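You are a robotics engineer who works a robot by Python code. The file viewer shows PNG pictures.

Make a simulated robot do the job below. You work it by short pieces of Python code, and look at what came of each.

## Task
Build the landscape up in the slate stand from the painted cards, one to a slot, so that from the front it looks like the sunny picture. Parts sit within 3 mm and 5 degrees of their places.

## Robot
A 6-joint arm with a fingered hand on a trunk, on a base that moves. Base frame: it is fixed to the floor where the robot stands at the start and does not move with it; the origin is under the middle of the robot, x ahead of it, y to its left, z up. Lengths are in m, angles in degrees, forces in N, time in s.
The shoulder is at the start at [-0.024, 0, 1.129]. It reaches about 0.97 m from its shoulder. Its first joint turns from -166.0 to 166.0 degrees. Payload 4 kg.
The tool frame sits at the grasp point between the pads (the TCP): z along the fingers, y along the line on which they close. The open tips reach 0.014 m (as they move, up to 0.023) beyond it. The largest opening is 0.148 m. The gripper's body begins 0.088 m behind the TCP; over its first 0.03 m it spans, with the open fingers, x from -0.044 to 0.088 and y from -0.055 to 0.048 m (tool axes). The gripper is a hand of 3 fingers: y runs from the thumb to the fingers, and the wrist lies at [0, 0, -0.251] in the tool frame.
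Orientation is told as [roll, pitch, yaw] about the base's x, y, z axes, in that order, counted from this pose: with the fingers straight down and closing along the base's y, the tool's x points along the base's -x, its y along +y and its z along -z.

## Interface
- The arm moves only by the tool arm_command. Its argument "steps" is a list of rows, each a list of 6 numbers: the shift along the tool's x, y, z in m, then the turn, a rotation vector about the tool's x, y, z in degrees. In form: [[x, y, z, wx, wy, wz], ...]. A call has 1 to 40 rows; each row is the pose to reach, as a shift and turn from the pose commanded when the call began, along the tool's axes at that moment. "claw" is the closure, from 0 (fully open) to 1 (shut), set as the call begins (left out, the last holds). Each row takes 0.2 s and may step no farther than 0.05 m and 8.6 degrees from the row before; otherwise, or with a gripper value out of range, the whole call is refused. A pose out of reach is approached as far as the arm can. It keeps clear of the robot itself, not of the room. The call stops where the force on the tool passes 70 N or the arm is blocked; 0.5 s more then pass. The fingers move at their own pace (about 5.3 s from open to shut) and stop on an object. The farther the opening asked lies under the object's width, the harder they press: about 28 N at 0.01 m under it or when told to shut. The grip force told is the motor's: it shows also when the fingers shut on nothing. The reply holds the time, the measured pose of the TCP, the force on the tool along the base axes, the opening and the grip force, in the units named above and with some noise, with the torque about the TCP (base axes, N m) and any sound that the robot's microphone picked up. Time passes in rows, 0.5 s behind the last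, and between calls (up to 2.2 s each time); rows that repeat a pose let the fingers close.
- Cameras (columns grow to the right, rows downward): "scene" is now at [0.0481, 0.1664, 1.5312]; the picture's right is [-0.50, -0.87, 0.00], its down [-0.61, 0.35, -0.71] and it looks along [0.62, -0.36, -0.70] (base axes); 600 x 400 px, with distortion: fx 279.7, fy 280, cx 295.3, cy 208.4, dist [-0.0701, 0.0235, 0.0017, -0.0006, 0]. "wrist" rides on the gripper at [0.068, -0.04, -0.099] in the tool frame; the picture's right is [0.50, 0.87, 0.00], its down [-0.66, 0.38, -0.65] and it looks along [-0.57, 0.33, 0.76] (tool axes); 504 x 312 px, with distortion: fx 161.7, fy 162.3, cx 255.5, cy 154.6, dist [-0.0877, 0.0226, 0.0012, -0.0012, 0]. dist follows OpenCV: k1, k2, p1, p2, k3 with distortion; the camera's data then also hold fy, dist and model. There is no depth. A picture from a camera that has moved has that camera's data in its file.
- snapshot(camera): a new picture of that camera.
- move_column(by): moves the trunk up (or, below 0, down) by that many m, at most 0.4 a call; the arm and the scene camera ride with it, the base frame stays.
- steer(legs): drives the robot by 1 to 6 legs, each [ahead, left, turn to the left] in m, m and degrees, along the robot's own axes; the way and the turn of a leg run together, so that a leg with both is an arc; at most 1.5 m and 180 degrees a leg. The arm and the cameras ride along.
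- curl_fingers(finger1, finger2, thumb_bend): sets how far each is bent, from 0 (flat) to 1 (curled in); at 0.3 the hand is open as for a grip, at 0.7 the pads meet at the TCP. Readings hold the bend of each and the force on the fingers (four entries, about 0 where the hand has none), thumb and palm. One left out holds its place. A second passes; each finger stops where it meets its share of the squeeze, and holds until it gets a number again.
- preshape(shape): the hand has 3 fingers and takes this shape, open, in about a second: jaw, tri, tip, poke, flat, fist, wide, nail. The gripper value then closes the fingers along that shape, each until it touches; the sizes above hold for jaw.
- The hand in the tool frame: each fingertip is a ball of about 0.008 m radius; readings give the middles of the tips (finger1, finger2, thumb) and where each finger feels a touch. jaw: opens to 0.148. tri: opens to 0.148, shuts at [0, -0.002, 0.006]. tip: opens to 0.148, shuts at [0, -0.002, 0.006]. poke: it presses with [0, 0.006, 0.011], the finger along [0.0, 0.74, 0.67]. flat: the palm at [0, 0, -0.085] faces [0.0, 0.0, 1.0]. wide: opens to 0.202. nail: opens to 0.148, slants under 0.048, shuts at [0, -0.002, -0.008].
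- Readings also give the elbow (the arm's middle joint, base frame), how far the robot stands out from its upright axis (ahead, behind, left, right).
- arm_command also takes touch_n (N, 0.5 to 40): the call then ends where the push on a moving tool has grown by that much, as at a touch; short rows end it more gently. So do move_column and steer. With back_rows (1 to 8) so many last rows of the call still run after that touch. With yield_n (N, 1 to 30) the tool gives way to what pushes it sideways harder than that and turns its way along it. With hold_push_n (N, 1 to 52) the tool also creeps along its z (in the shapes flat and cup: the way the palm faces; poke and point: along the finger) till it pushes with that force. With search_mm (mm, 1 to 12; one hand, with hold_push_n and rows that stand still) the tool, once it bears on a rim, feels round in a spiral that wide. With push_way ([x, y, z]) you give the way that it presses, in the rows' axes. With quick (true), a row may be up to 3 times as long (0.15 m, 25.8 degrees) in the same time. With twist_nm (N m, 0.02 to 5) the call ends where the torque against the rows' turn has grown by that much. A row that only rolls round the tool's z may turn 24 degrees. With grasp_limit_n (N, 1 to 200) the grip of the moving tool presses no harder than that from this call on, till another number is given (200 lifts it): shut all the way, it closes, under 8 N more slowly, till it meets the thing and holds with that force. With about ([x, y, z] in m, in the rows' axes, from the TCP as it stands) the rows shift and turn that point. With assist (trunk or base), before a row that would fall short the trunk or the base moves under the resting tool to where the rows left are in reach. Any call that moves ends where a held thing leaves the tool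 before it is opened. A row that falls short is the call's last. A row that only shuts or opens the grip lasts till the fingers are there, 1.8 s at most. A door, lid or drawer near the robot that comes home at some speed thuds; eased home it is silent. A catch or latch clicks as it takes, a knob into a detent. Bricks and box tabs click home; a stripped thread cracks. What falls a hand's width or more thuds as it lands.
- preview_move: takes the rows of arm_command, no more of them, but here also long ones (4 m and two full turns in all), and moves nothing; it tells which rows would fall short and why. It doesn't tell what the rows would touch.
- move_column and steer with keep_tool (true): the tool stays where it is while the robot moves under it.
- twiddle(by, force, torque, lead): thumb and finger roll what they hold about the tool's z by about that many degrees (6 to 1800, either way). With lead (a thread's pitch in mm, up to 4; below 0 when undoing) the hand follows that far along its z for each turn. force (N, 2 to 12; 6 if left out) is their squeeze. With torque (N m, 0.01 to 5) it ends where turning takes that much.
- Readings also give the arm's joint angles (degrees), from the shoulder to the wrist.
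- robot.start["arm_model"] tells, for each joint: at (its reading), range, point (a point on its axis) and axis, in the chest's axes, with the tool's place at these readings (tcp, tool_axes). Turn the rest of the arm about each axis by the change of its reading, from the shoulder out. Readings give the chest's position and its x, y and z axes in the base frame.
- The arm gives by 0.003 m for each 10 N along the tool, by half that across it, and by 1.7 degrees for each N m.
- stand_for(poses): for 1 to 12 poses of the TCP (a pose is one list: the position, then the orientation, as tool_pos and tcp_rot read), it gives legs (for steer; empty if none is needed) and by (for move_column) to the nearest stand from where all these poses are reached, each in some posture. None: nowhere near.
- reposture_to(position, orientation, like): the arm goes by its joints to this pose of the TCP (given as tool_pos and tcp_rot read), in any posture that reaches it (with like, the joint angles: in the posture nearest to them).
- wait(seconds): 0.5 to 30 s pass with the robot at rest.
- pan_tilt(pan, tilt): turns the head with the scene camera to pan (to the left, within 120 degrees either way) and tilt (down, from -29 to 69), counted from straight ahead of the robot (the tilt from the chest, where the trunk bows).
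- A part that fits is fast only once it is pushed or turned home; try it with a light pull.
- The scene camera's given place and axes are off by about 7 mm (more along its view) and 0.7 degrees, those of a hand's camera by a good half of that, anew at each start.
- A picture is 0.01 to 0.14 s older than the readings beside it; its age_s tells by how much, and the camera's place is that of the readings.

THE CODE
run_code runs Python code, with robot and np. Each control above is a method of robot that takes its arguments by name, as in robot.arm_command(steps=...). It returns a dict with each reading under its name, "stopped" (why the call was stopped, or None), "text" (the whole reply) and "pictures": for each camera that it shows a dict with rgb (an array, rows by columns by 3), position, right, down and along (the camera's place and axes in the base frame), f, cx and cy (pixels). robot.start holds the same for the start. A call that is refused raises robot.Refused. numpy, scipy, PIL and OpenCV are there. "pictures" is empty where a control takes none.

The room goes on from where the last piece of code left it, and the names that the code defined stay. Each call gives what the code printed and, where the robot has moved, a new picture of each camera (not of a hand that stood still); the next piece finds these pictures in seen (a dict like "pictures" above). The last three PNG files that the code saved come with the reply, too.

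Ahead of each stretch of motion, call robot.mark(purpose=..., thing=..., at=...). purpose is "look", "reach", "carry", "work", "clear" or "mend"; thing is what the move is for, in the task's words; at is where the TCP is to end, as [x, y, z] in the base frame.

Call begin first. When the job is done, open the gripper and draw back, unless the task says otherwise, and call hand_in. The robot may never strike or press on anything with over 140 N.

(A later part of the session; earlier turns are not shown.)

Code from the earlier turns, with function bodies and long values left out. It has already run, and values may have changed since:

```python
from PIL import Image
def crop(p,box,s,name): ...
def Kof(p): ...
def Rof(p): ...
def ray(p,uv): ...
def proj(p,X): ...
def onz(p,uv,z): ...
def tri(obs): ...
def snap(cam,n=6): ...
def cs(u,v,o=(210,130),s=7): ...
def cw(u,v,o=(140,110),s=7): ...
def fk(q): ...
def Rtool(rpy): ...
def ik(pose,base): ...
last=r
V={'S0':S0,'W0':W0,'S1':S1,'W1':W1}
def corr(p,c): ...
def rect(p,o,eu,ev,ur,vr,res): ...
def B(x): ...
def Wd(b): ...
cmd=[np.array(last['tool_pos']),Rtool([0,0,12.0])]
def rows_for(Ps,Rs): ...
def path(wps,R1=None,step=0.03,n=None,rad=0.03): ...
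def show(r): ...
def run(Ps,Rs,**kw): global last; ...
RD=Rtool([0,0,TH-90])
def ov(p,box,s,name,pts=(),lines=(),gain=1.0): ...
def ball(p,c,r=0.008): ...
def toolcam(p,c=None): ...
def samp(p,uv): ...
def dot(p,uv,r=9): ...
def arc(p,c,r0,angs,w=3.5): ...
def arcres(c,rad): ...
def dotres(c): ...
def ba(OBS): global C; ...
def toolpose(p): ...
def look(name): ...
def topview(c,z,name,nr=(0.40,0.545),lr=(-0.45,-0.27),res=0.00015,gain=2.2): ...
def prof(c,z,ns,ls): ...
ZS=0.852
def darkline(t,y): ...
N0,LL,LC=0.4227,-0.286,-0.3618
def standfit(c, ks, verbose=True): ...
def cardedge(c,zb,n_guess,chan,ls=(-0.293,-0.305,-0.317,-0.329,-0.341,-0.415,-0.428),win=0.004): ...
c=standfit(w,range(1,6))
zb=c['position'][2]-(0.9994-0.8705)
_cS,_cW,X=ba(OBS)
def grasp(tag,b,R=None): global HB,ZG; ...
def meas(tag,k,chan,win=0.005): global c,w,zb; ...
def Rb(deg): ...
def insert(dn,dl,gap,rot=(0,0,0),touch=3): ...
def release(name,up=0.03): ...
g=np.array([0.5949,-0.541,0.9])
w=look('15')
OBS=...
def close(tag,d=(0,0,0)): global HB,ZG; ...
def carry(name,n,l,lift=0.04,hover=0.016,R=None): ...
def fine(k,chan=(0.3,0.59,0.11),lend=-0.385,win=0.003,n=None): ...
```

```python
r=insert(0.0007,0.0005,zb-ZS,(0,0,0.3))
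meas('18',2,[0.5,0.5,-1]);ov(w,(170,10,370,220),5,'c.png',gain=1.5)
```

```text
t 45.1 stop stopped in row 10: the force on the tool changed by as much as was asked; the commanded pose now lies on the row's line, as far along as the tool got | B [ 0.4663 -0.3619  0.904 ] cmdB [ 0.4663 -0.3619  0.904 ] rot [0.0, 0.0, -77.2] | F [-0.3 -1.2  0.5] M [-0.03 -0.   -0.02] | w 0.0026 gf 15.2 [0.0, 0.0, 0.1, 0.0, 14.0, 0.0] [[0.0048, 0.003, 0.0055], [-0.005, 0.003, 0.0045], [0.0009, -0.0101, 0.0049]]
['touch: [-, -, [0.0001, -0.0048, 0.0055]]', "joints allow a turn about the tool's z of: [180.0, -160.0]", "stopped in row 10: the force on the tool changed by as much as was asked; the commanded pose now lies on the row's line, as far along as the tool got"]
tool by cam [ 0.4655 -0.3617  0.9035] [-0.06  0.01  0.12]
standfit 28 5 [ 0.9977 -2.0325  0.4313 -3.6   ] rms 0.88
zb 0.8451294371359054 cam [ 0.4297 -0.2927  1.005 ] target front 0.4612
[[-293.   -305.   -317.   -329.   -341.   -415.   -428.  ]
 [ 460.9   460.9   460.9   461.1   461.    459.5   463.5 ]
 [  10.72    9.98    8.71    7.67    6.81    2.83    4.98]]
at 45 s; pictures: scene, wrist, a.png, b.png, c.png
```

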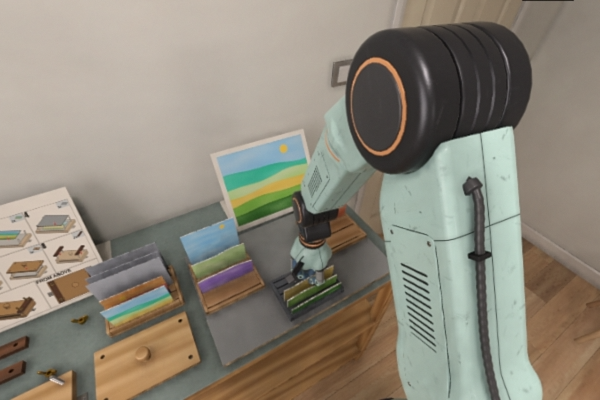

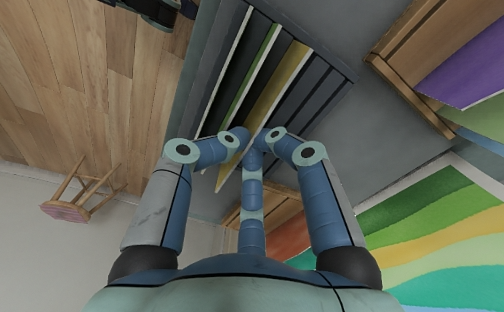

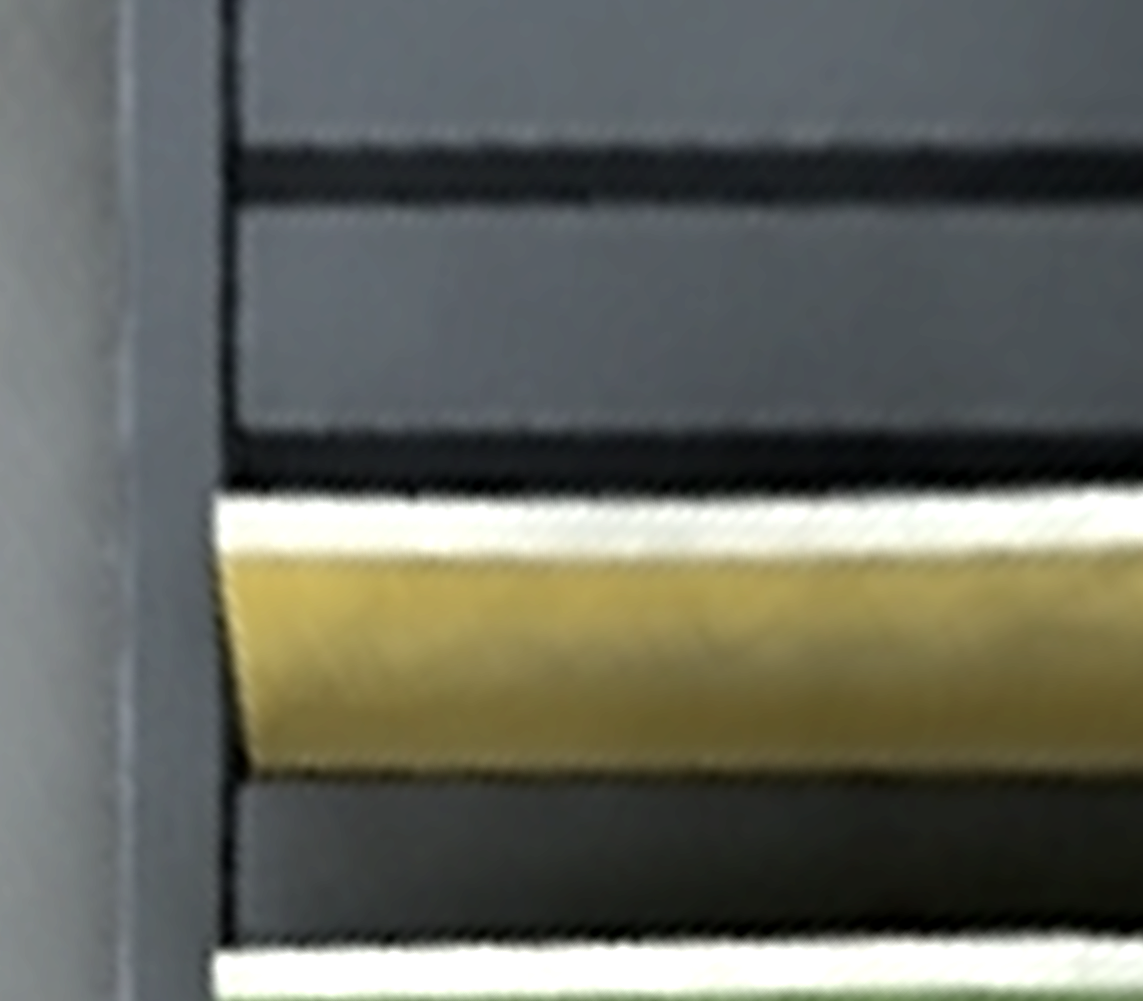

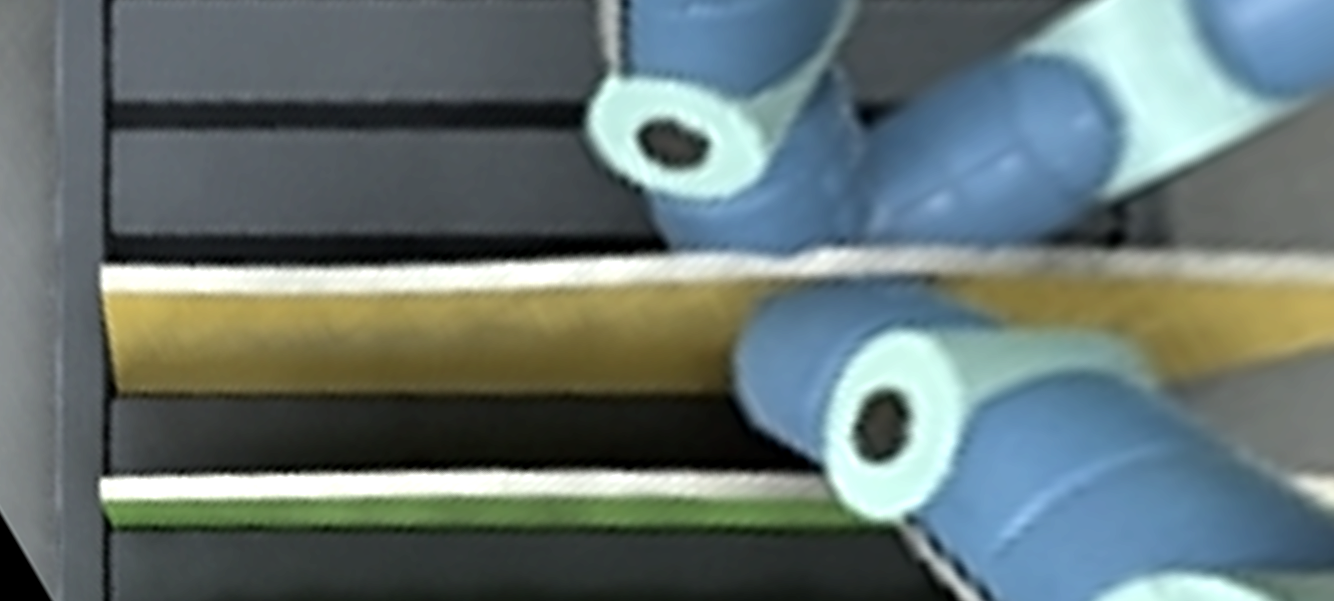

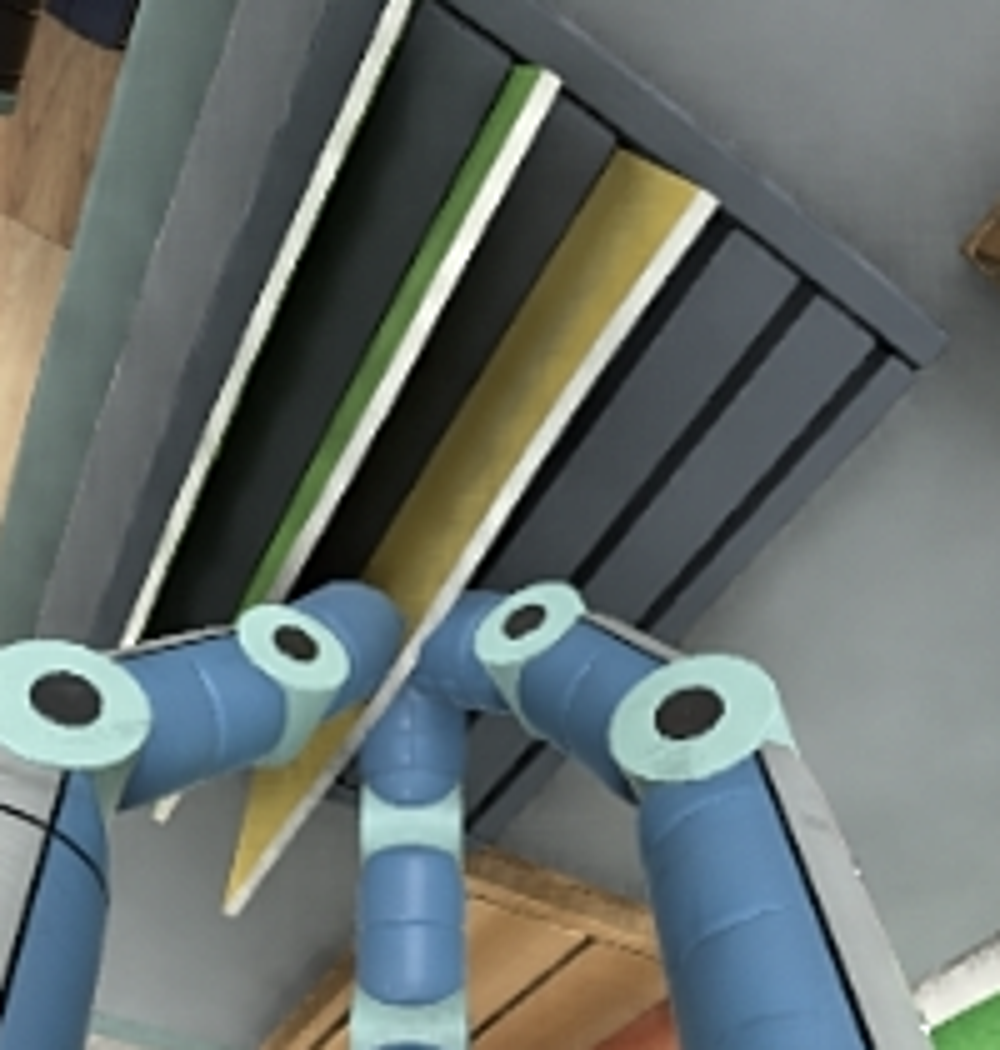

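```python
release("yellow card")
g=np.array([0.644,-0.1795,0.9105])
robot.mark(purpose="reach",thing="pale green card",at=[float(v) for v in Wd(g)])
r=run(*path([cmd[0]+[0,0,0.048],Wd(g+[0,0,0.044]),Wd(g)],RD,step=0.028,rad=0.022),claw=0.8)
w=look('19')
ov(w,(170,10,400,240),5,'a.png',pts=[X[k] for k in X if k[:2] in('pa','pu','sk')])
ov(w,(270,100,504,312),4,'b.png',pts=[X[k] for k in X if k[:2] in('pa','pu','sk')])
crop(V['S19'],(170,170,350,330),6,'c.png')
```

```text
t 46.1 stop None | B [ 0.4664 -0.3619  0.9037] cmdB [ 0.4663 -0.3619  0.904 ] rot [0.1, 0.0, -77.2] | F [0.9 0.3 0.2] M [ 0.02  0.01 -0.01] | w 0.0166 gf 0.1 [0.1, 0.1, 0.1, 0.0, 0.0, 0.1] [[0.0129, 0.0077, 0.0052], [-0.0123, 0.0076, 0.0068], [-0.0006, -0.0166, 0.0057]]
['mean force: [-0.07, 0.05, 0.81]', "joints allow a turn about the tool's z of: [180.0, -160.0]"]
t 49.6 stop None | B [ 0.6432 -0.1786  0.91  ] cmdB [ 0.644  -0.1795  0.9105] rot [0.0, -0.1, -77.2] | F [-0.2  0.3 -0.4] M [-0.06 -0.04  0.  ] | w 0.0282 gf 0.0 [0.0, 0.1, 0.0, 0.1, 0.1, 0.1] [[0.0185, 0.0105, 0.0061], [-0.0195, 0.0114, 0.006], [-0.0003, -0.0216, 0.0056]]
["joints allow a turn about the tool's z of: [160.0, -180.0]"]
tool by cam [ 0.6436 -0.1786  0.91  ] [-0.02 -0.04  0.13]
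at 50 s; pictures: scene, wrist, a.png, b.png, c.png
```

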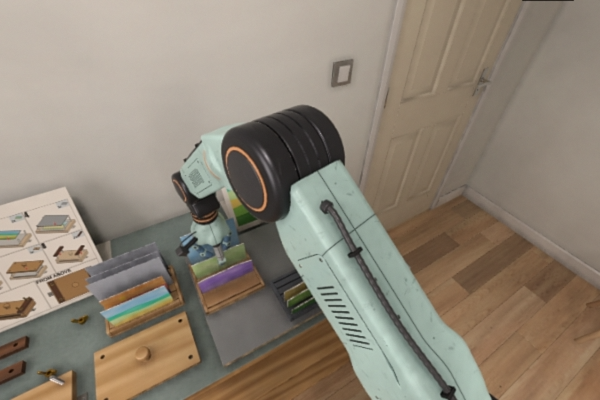

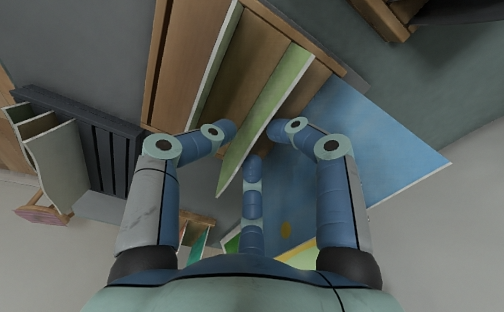

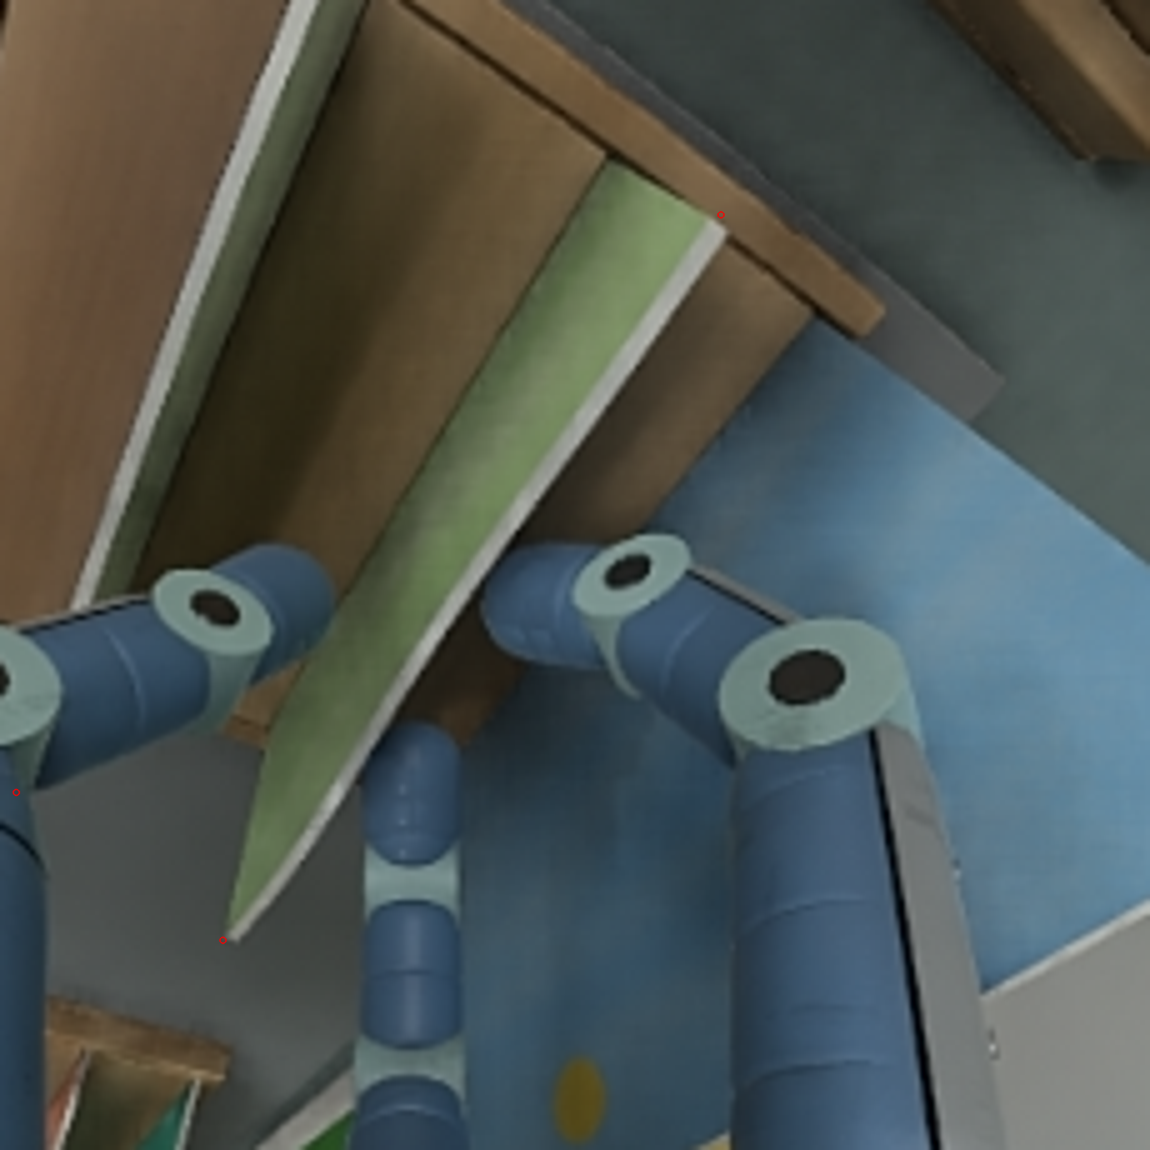

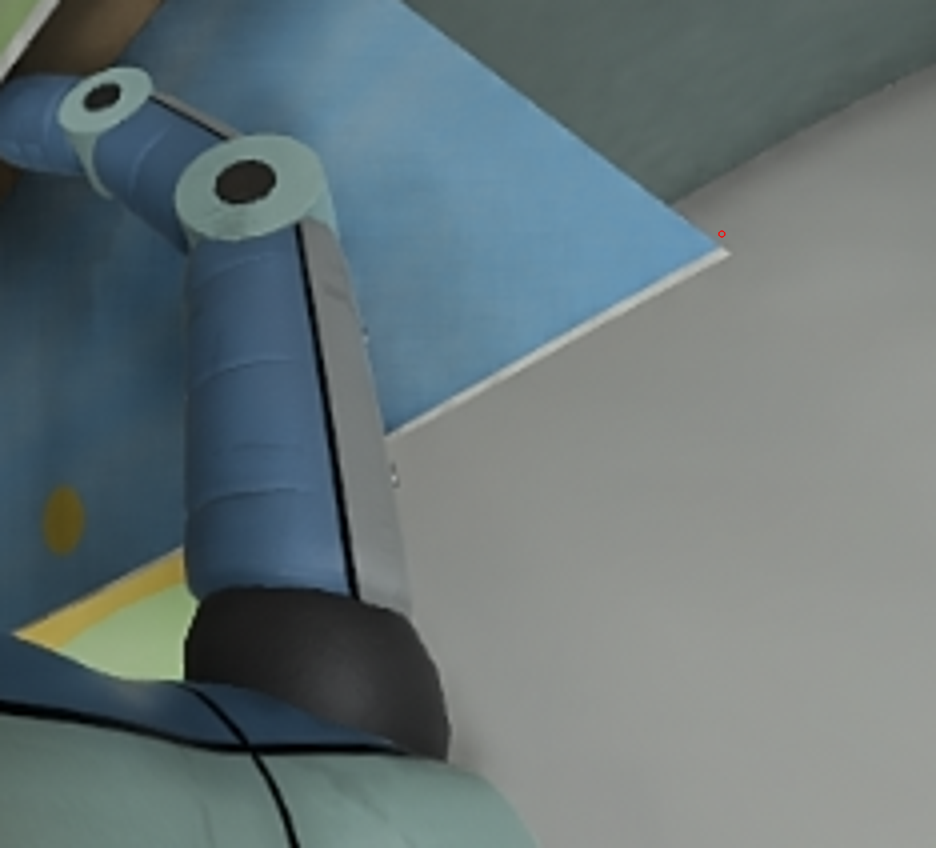

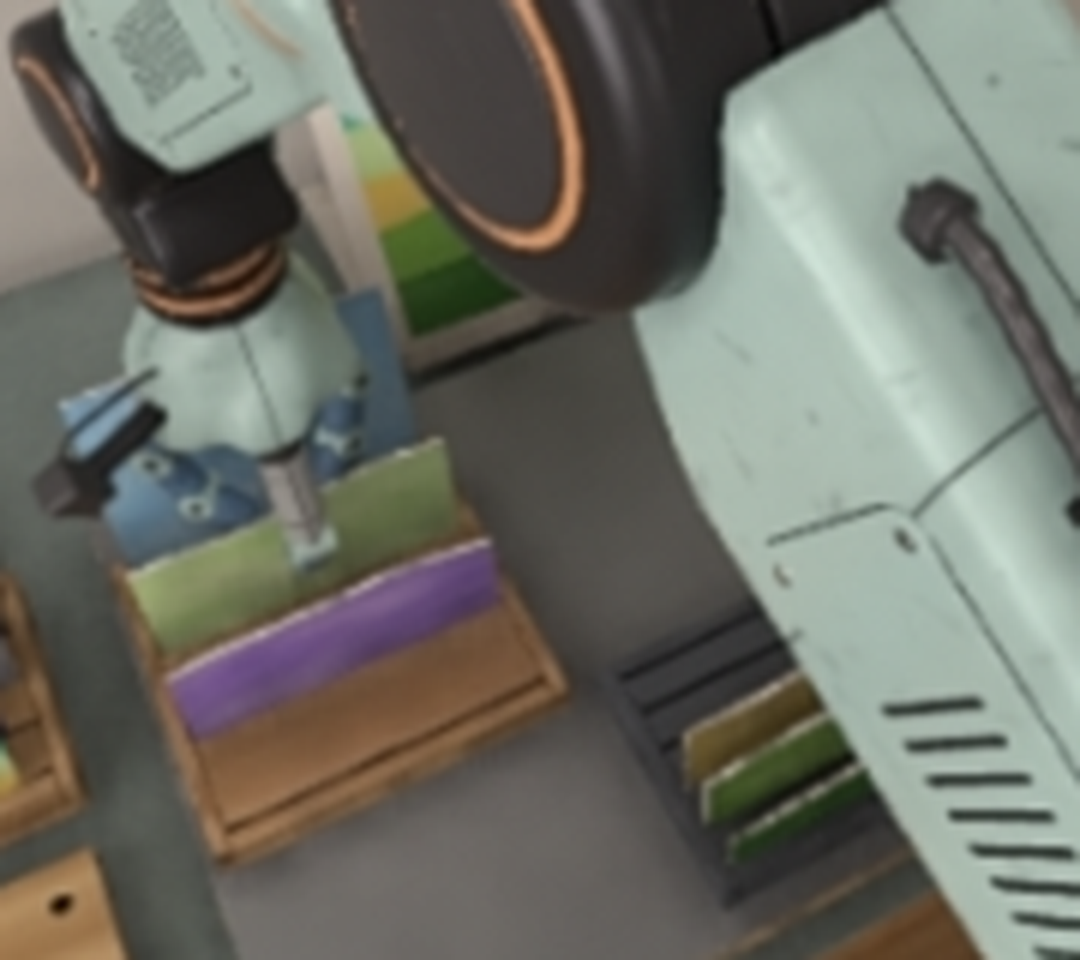

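```python
OBS+=[('pale TL','W19',cs(720,225,(170,10),5)),('pale TR','W19',cs(230,940,(170,10),5)),('sky TL','W19',cs(726,250,(270,100),4))]
r=close('20')
r=carry("pale green card",0.4852,-0.3603,lift=0.08)
meas('21',3,[0.3,0.59,0.11]);fine(3)
```

```text
t 51.5 stop None | B [ 0.6433 -0.1788  0.9104] cmdB [ 0.644  -0.1795  0.9105] rot [0.1, 0.0, -77.2] | F [0.3 0.3 0.3] M [0.02 0.04 0.03] | w 0.0 gf 15.3 [15.2, 13.6, 0.0, 0.0, 16.2, 0.1] [[0.0047, 0.0046, 0.0053], [-0.0057, 0.0051, 0.006], [-0.0003, -0.0086, 0.0067]]
['mean force: [-0.15, 0.1, 0.15]', 'touch: [[0.0026, 0.0015, 0.0064], [-0.0045, 0.0019, 0.0064], [0.0001, -0.0026, 0.0053]]', "joints allow a turn about the tool's z of: [160.0, -180.0]"]
tool by cam [ 0.6437 -0.1786  0.9103] [-0.   -0.09  0.13]
HB 0.06962156069905556
Traceback (most recent call last):
  File "code32", line 3, in <module>
    r=close('20')
  File "code28", line 9, in close
    assert r2['grasp_force']>10 and r2['finger forces'][4]>8 and 0.002<r2['grip_width']<0.008
           ^^^^^^^^^^^^^^^^^^^^^^^^^^^^^^^^^^^^^^^^^^^^^^^^^^^^^^^^^^^^^^^^^^^^^^^^^^^^^^^^^^
AssertionError
at 52 s; pictures: scene, wrist, c.png
```

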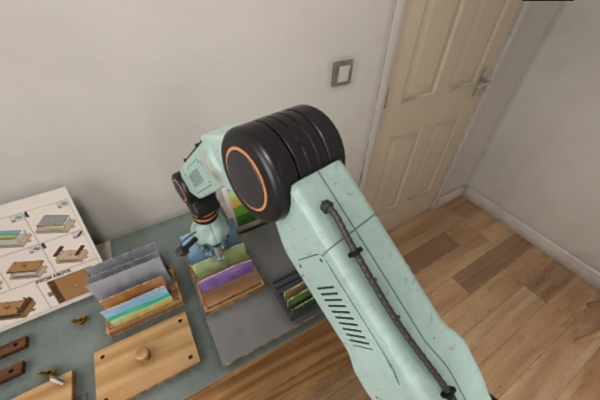

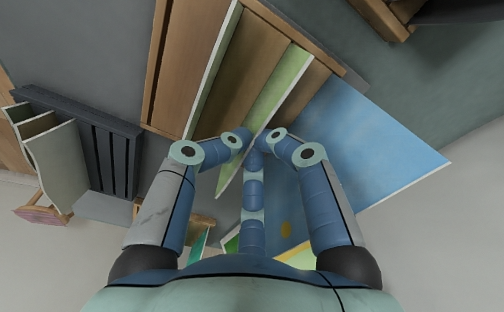

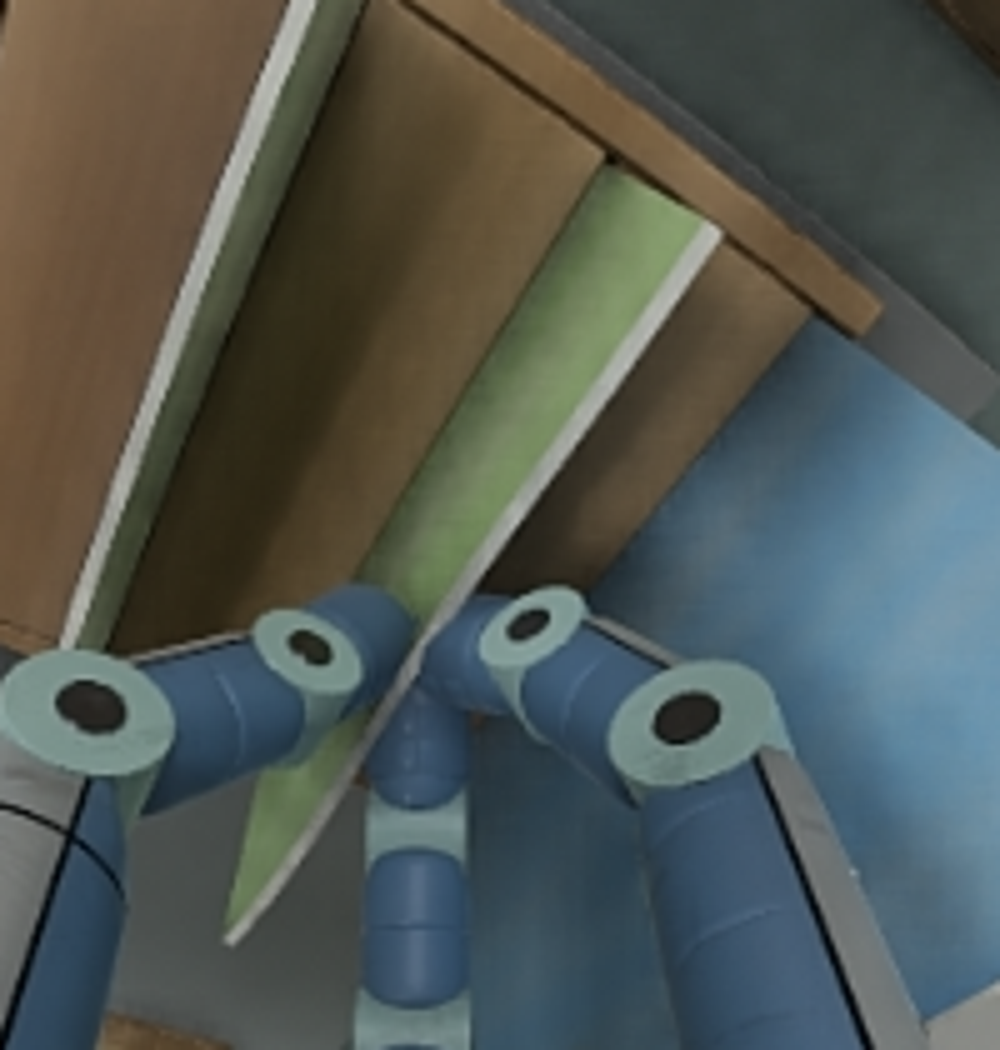

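```python
w=look('20b')
ims=[]
for t in ['W19','W20','W20b','W16','W12','W4']:
    ims.append(np.array(Image.fromarray(V[t]['rgb']).crop((222,112,292,182)).resize((490,490),Image.BICUBIC)))
Image.fromarray(np.clip(np.vstack([np.hstack(ims[:3]),np.hstack(ims[3:])])*1.5,0,255).astype(np.uint8)).save('a.png')
_cS,_cW,X=ba(OBS)
for k in X:
    if k[:2] in ('te','pa','sk','ye'): print(k,B(X[k]))
a,b=X['pale TL'],X['pale TR'];e=(b-a)*[1,1,0];e/=np.linalg.norm(e);o=(a+b)/2;o[2]=0.925
ims=[]
for v in ['W11','S0','S1']:
    im=rect(C[v],o-Wd([.0015,0,0]),e,[0,0,-1],(-.085,.085),(0,.03),0.000125);im[::40,::4]=255;ims.append(im)
Image.fromarray(np.vstack(ims)).save('b.png')
```

```text
tool by cam [ 0.6437 -0.1786  0.9103] [-0.   -0.09  0.13]
rms 0.6110679037331568 [ 0.0001  0.0018 -0.0029 -0.0003 -0.01   -0.0147  0.0041  0.0002 -0.0015 -0.0027 -0.0041  0.0006] [0.0029 0.003  0.0018 0.0034 0.0033 0.0025 0.0008 0.0008 0.0012 0.0016 0.0022 0.0016] [0.0008 0.0006 0.0017 0.0008 0.0009 0.0016]
pale TL [ 0.6419 -0.1037  0.9089]
pale TR [ 0.642  -0.2537  0.9135]
sky TL [ 0.6982 -0.1034  0.9663]
sky TR [ 0.6972 -0.2531  0.9669]
teal TL [ 0.6884 -0.4654  0.934 ]
teal TR [ 0.6881 -0.6158  0.9237]
yel TL [ 0.5934 -0.4658  0.8929]
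yel TR [ 0.5934 -0.616   0.8975]
at 52 s; pictures: a.png, b.png
```

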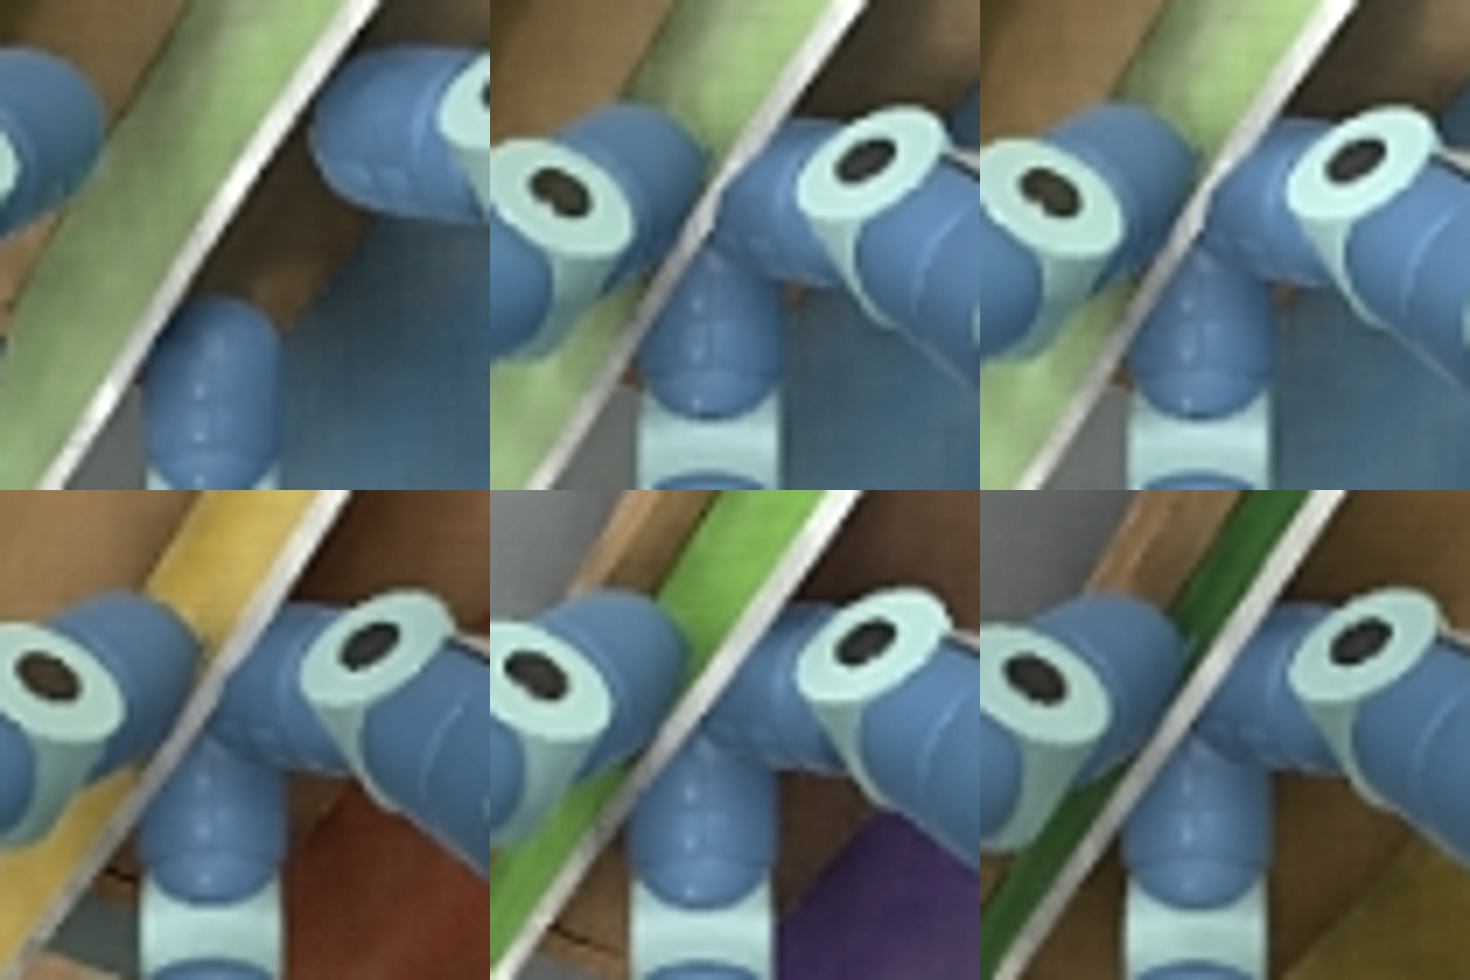

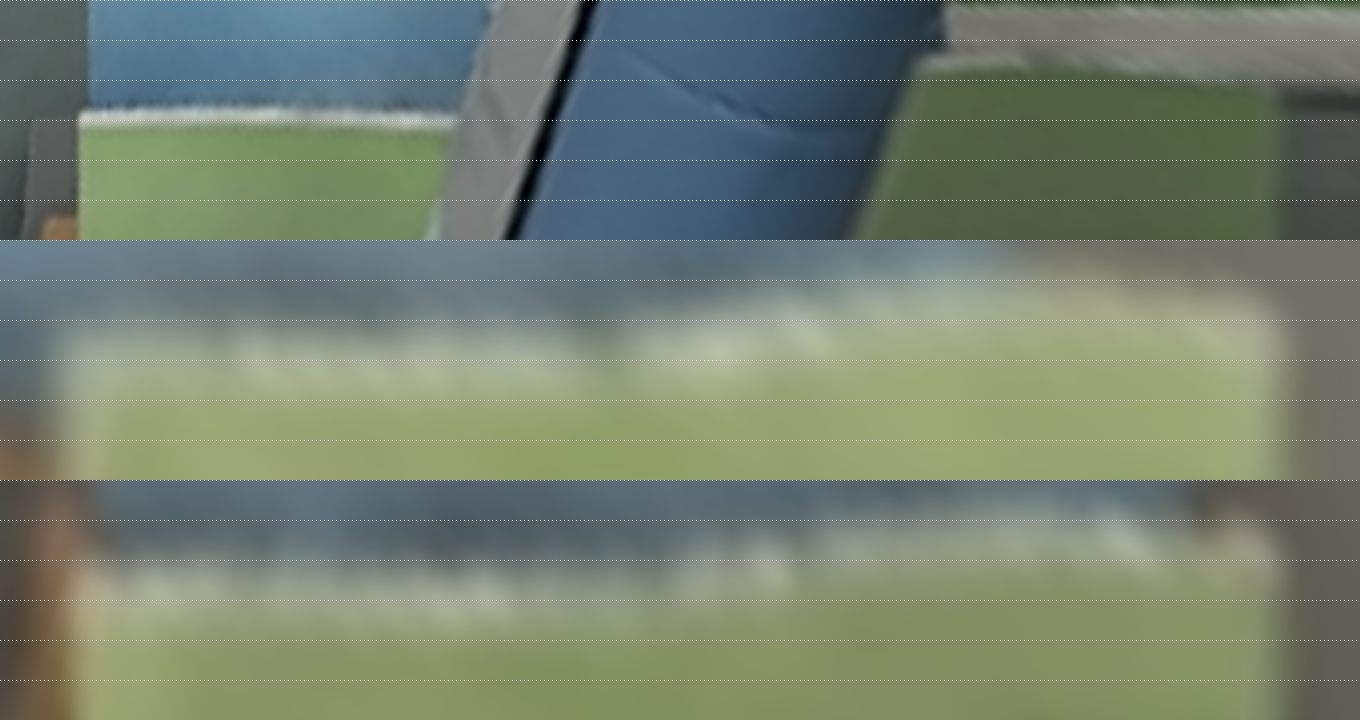

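```python
z0=cmd[0][2]
robot.mark(purpose="carry",thing="pale green card",at=[float(v) for v in Wd([0.4852,-0.3603,z0+0.004])])
r=run(*path([cmd[0]+[0,0,0.0055]],n=3))
w=look('21')
ims=[np.array(Image.fromarray(V[t]['rgb']).crop((200,20,340,210)).resize((700,950),Image.BICUBIC)) for t in ['W20','W21']]
Image.fromarray(np.hstack(ims)).save('a.png')
```

```text
t 52.4 stop None | B [ 0.6436 -0.1785  0.9156] cmdB [ 0.644  -0.1795  0.916 ] rot [0.1, 0.0, -77.2] | F [-0.5  0.2  0.3] M [ 0.04  0.03 -0.03] | w 0.0 gf 14.7 [16.0, 13.6, 0.1, 0.0, 16.9, 0.1] [[0.0047, 0.0046, 0.0053], [-0.0057, 0.0051, 0.006], [-0.0003, -0.0086, 0.0067]]
['touch: [[0.0025, 0.0015, 0.0063], [-0.0038, 0.0014, 0.0061], [-0.0007, -0.0026, 0.006]]', "joints allow a turn about the tool's z of: [160.0, -180.0]"]
tool by cam [ 0.6426 -0.1796  0.9158] [ 0.   -0.09  0.04]
at 52 s; pictures: scene, wrist, a.png
```

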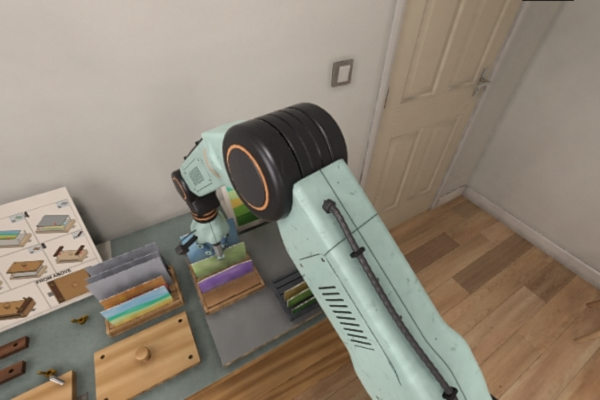

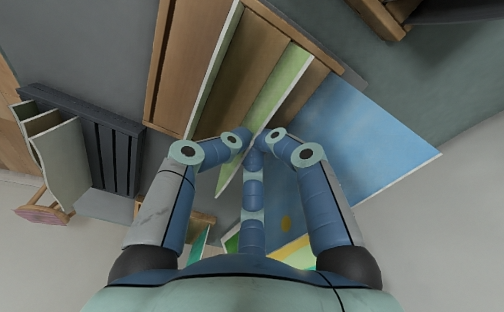

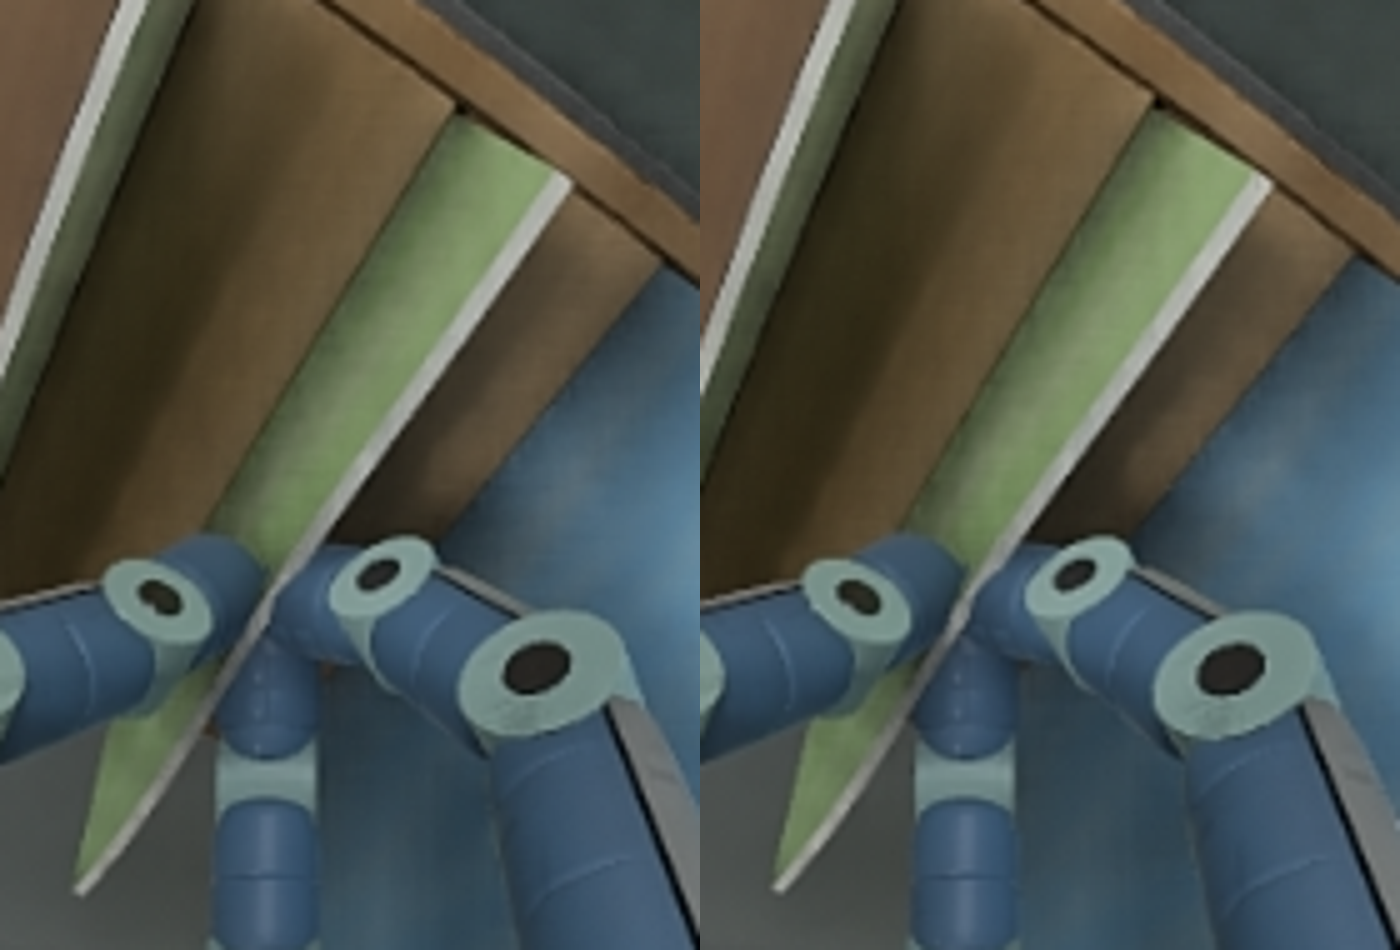

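```python
r=run(*path([cmd[0]+[0,0,0.0745],Wd([0.4852,-0.3598,z0+0.08]),Wd([0.4852,-0.3598,z0+0.017])],RD,step=0.02,rad=0.016))
meas('22',3,[0.3,0.59,0.11]);fine(3);ov(w,(170,10,370,220),5,'c.png',gain=1.5)
```

```text
t 57.8 stop None | B [ 0.4857 -0.36    0.9272] cmdB [ 0.4852 -0.3598  0.9275] rot [0.1, 0.0, -77.2] | F [0.1 0.6 0.8] M [0.03 0.04 0.02] | w 0.0 gf 15.6 [17.1, 0.0, 0.1, 0.0, 16.5, 0.0] [[0.0047, 0.0046, 0.0053], [-0.0057, 0.0051, 0.006], [-0.0003, -0.0086, 0.0067]]
['touch: [[0.0017, 0.0021, 0.0061], -, [0.0, -0.0022, 0.0065]]', "joints allow a turn about the tool's z of: [180.0, -160.0]"]
tool by cam [ 0.4861 -0.3599  0.9272] [-0.05 -0.08  0.16]
standfit 10 1 [ 0.1924 -1.2103  0.0018 -4.2586] rms 0.63
zb 0.8576028045268362 cam [ 0.4495 -0.2901  1.0279] target front 0.4812
[[-293.   -305.   -317.   -329.   -341.   -415.   -428.  ]
 [ 484.1   484.    483.8   483.7   483.5   481.2   481.2 ]
 [  22.69   19.07   18.53   17.63   16.57    3.2     1.15]]
[[-294.   -302.   -310.   -318.   -326.   -334.   -342.   -350.   -358.   -366.   -374.   -382.  ]
 [ 483.5   483.5   483.4   483.4   483.4   483.3   483.3   483.2   483.1   483.    483.    482.8 ]
 [  11.92   11.71   12.82   14.38   14.32   14.74   15.14   14.25   15.23   14.79   15.08   13.28]]
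dn needed mm -1.8637907925406694 yaw needed 0.42821583464752655
at 58 s; pictures: scene, wrist, a.png, b.png, c.png
```

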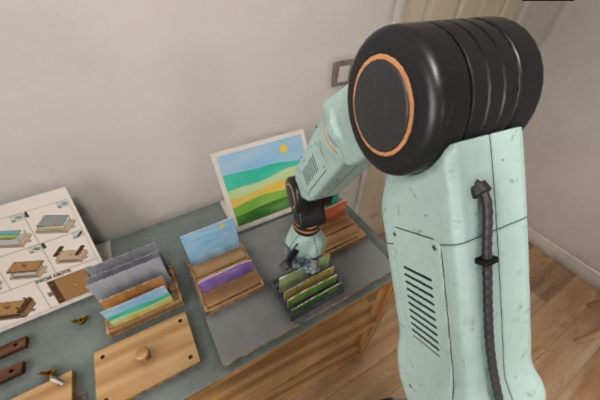

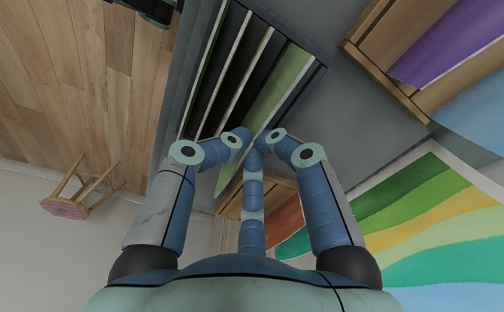

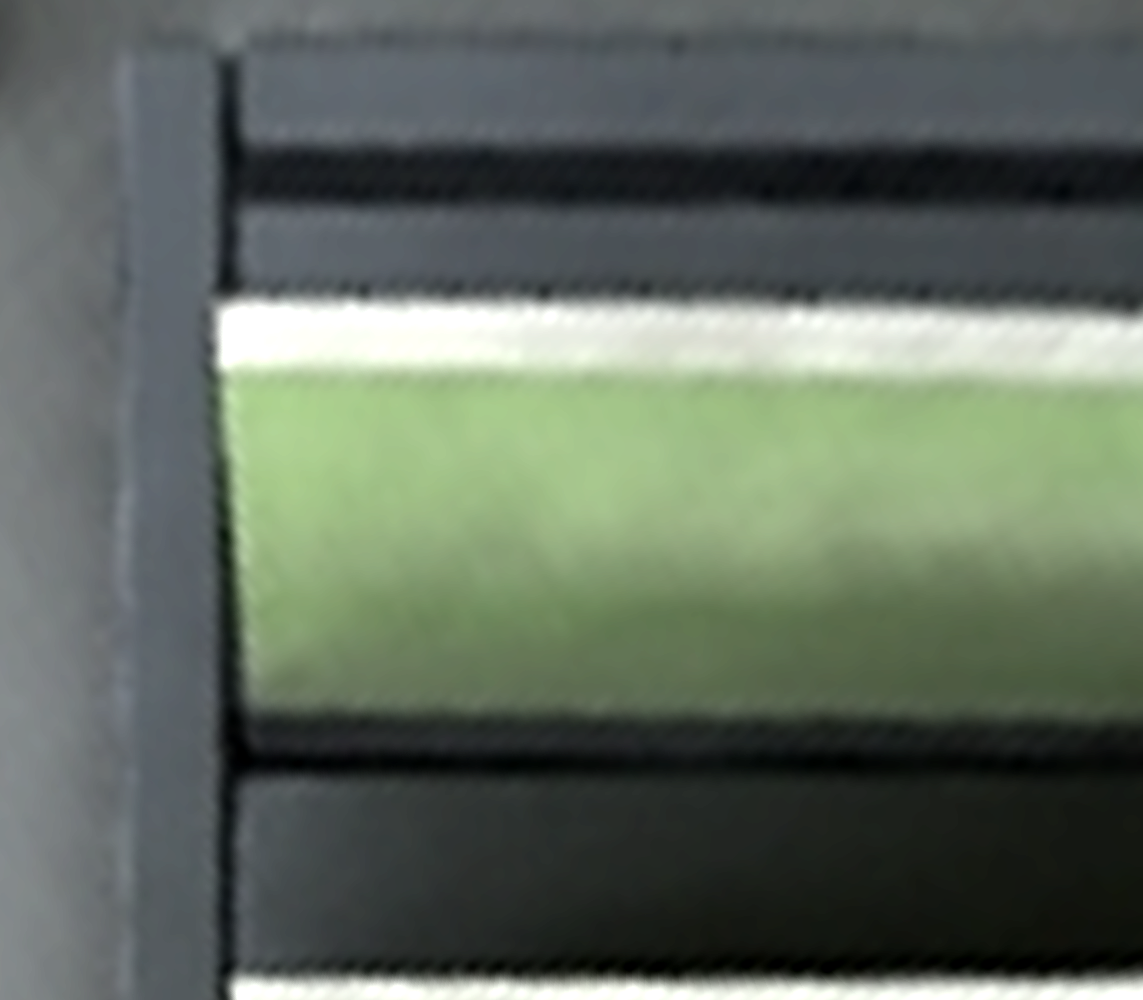

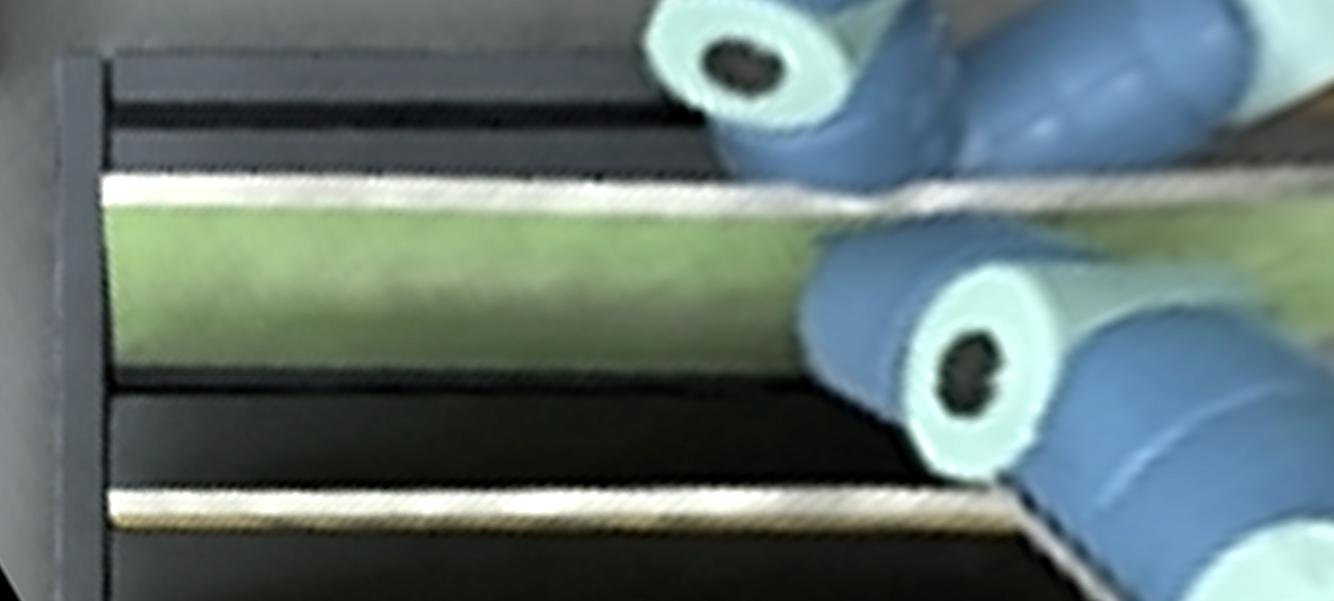

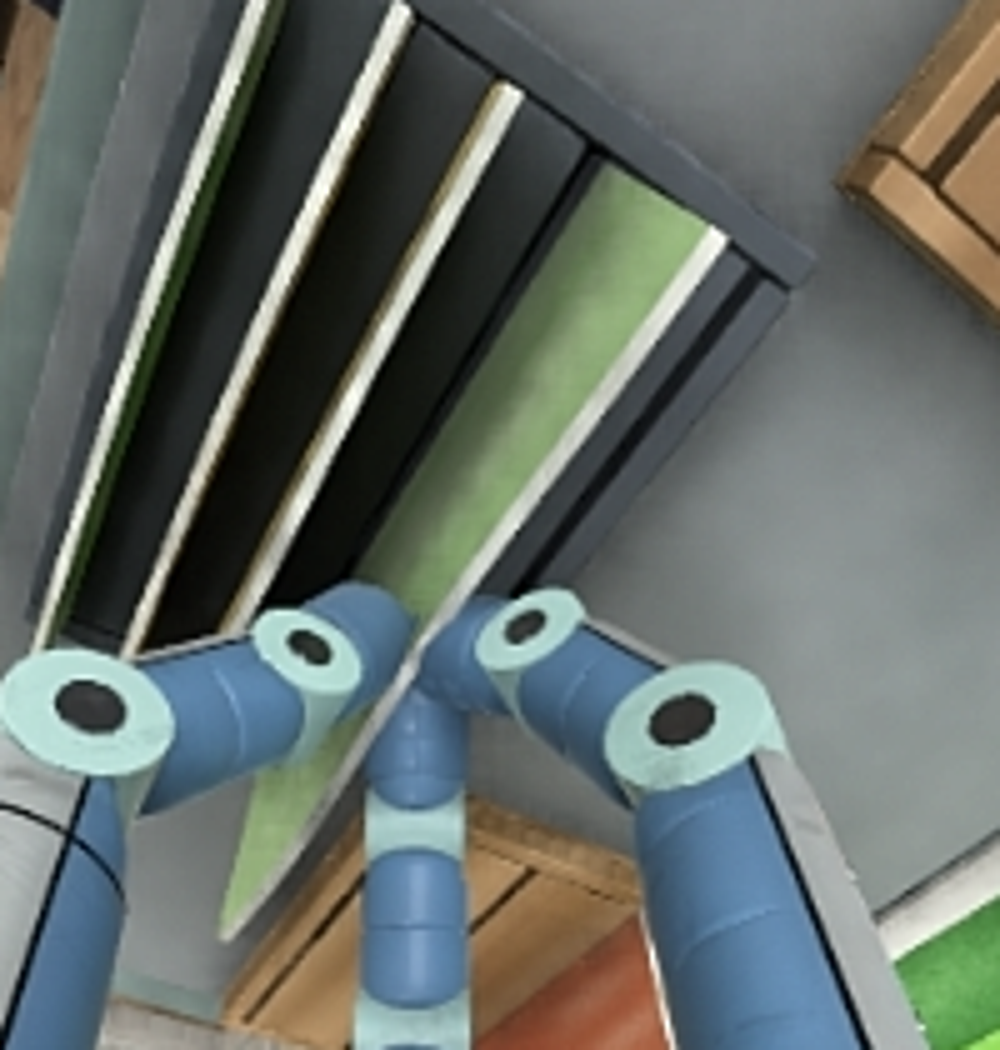

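```python
def fine(k,chan=(0.3,0.59,0.11),lend=-0.385,win=0.005,n=None):
    e=cardedge(c,max(zb,ZS),N0+0.02*k-0.0015 if n is None else n,chan,ls=np.arange(-0.294,lend,-0.008),win=win)
    pf=np.polyfit(e[:,0]-LC*1e3,e[:,1],1);dn=(N0+0.02*k-0.0015)*1e3-pf[1];print('dn needed mm',dn,'yaw needed',np.degrees(pf[0]));return dn/1e3,np.degrees(pf[0])
dn,dy=fine(3,n=0.4835)
assert -0.003<dn<-0.001 and 0<dy<1.2
r=run(*path([cmd[0]+Wd([dn,0.0006,-0.003])],Rb([0,0,dy])@cmd[1],n=3))
meas('23',3,[0.3,0.59,0.11]);fine(3);
```

```text
[[-294.   -302.   -310.   -318.   -326.   -334.   -342.   -350.   -358.   -366.   -374.   -382.  ]
 [ 484.1   484.    483.9   483.8   483.7   483.6   483.5   483.4   483.2   483.    483.    482.8 ]
 [  22.44   19.62   18.66   18.59   17.98   16.92   16.58   15.15   15.6    14.92   15.18   13.31]]
dn needed mm -1.9504895104893194 yaw needed 0.8414065522900618
t 58.4 stop None | B [ 0.4836 -0.3584  0.9263] cmdB [ 0.4832 -0.3592  0.9245] rot [0.2, -0.1, -76.4] | F [-0.2 -0.7  5.5] M [ 0.02 -0.03  0.02] | w 0.0 gf 14.9 [18.2, 0.1, 0.0, 0.1, 16.9, 0.0] [[0.0047, 0.0046, 0.0053], [-0.0057, 0.0051, 0.006], [-0.0003, -0.0086, 0.0067]]
['touch: [[0.0022, 0.0021, 0.0062], -, [0.0007, -0.0036, 0.0061]]', "joints allow a turn about the tool's z of: [180.0, -160.0]"]
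tool by cam [ 0.4845 -0.36    0.927 ] [ 0.02 -0.25  0.85]
standfit 10 2 [-1.0824 -1.008  -0.1191 -2.8083] rms 0.41
zb 0.8572922436608588 cam [ 0.4455 -0.2906  1.0276] target front 0.4812
[[-293.   -305.   -317.   -329.   -341.   -415.   -428.  ]
 [ 483.9   483.7   483.6   483.4   483.3   485.5   485.  ]
 [  22.57   19.76   19.     18.54   17.08    7.51    2.48]]
[[-294.   -302.   -310.   -318.   -326.   -334.   -342.   -350.   -358.   -366.   -374.   -382.  ]
 [ 483.9   483.8   483.7   483.6   483.5   483.4   483.3   483.1   483.    482.8   482.8   482.6 ]
 [  22.31   20.79   19.42   19.17   18.79   18.     16.91   16.09   15.6    14.73   13.93   13.17]]
dn needed mm -1.7390355477853632 yaw needed 0.8489191107926721
at 58 s; pictures: scene, wrist, a.png, b.png
```

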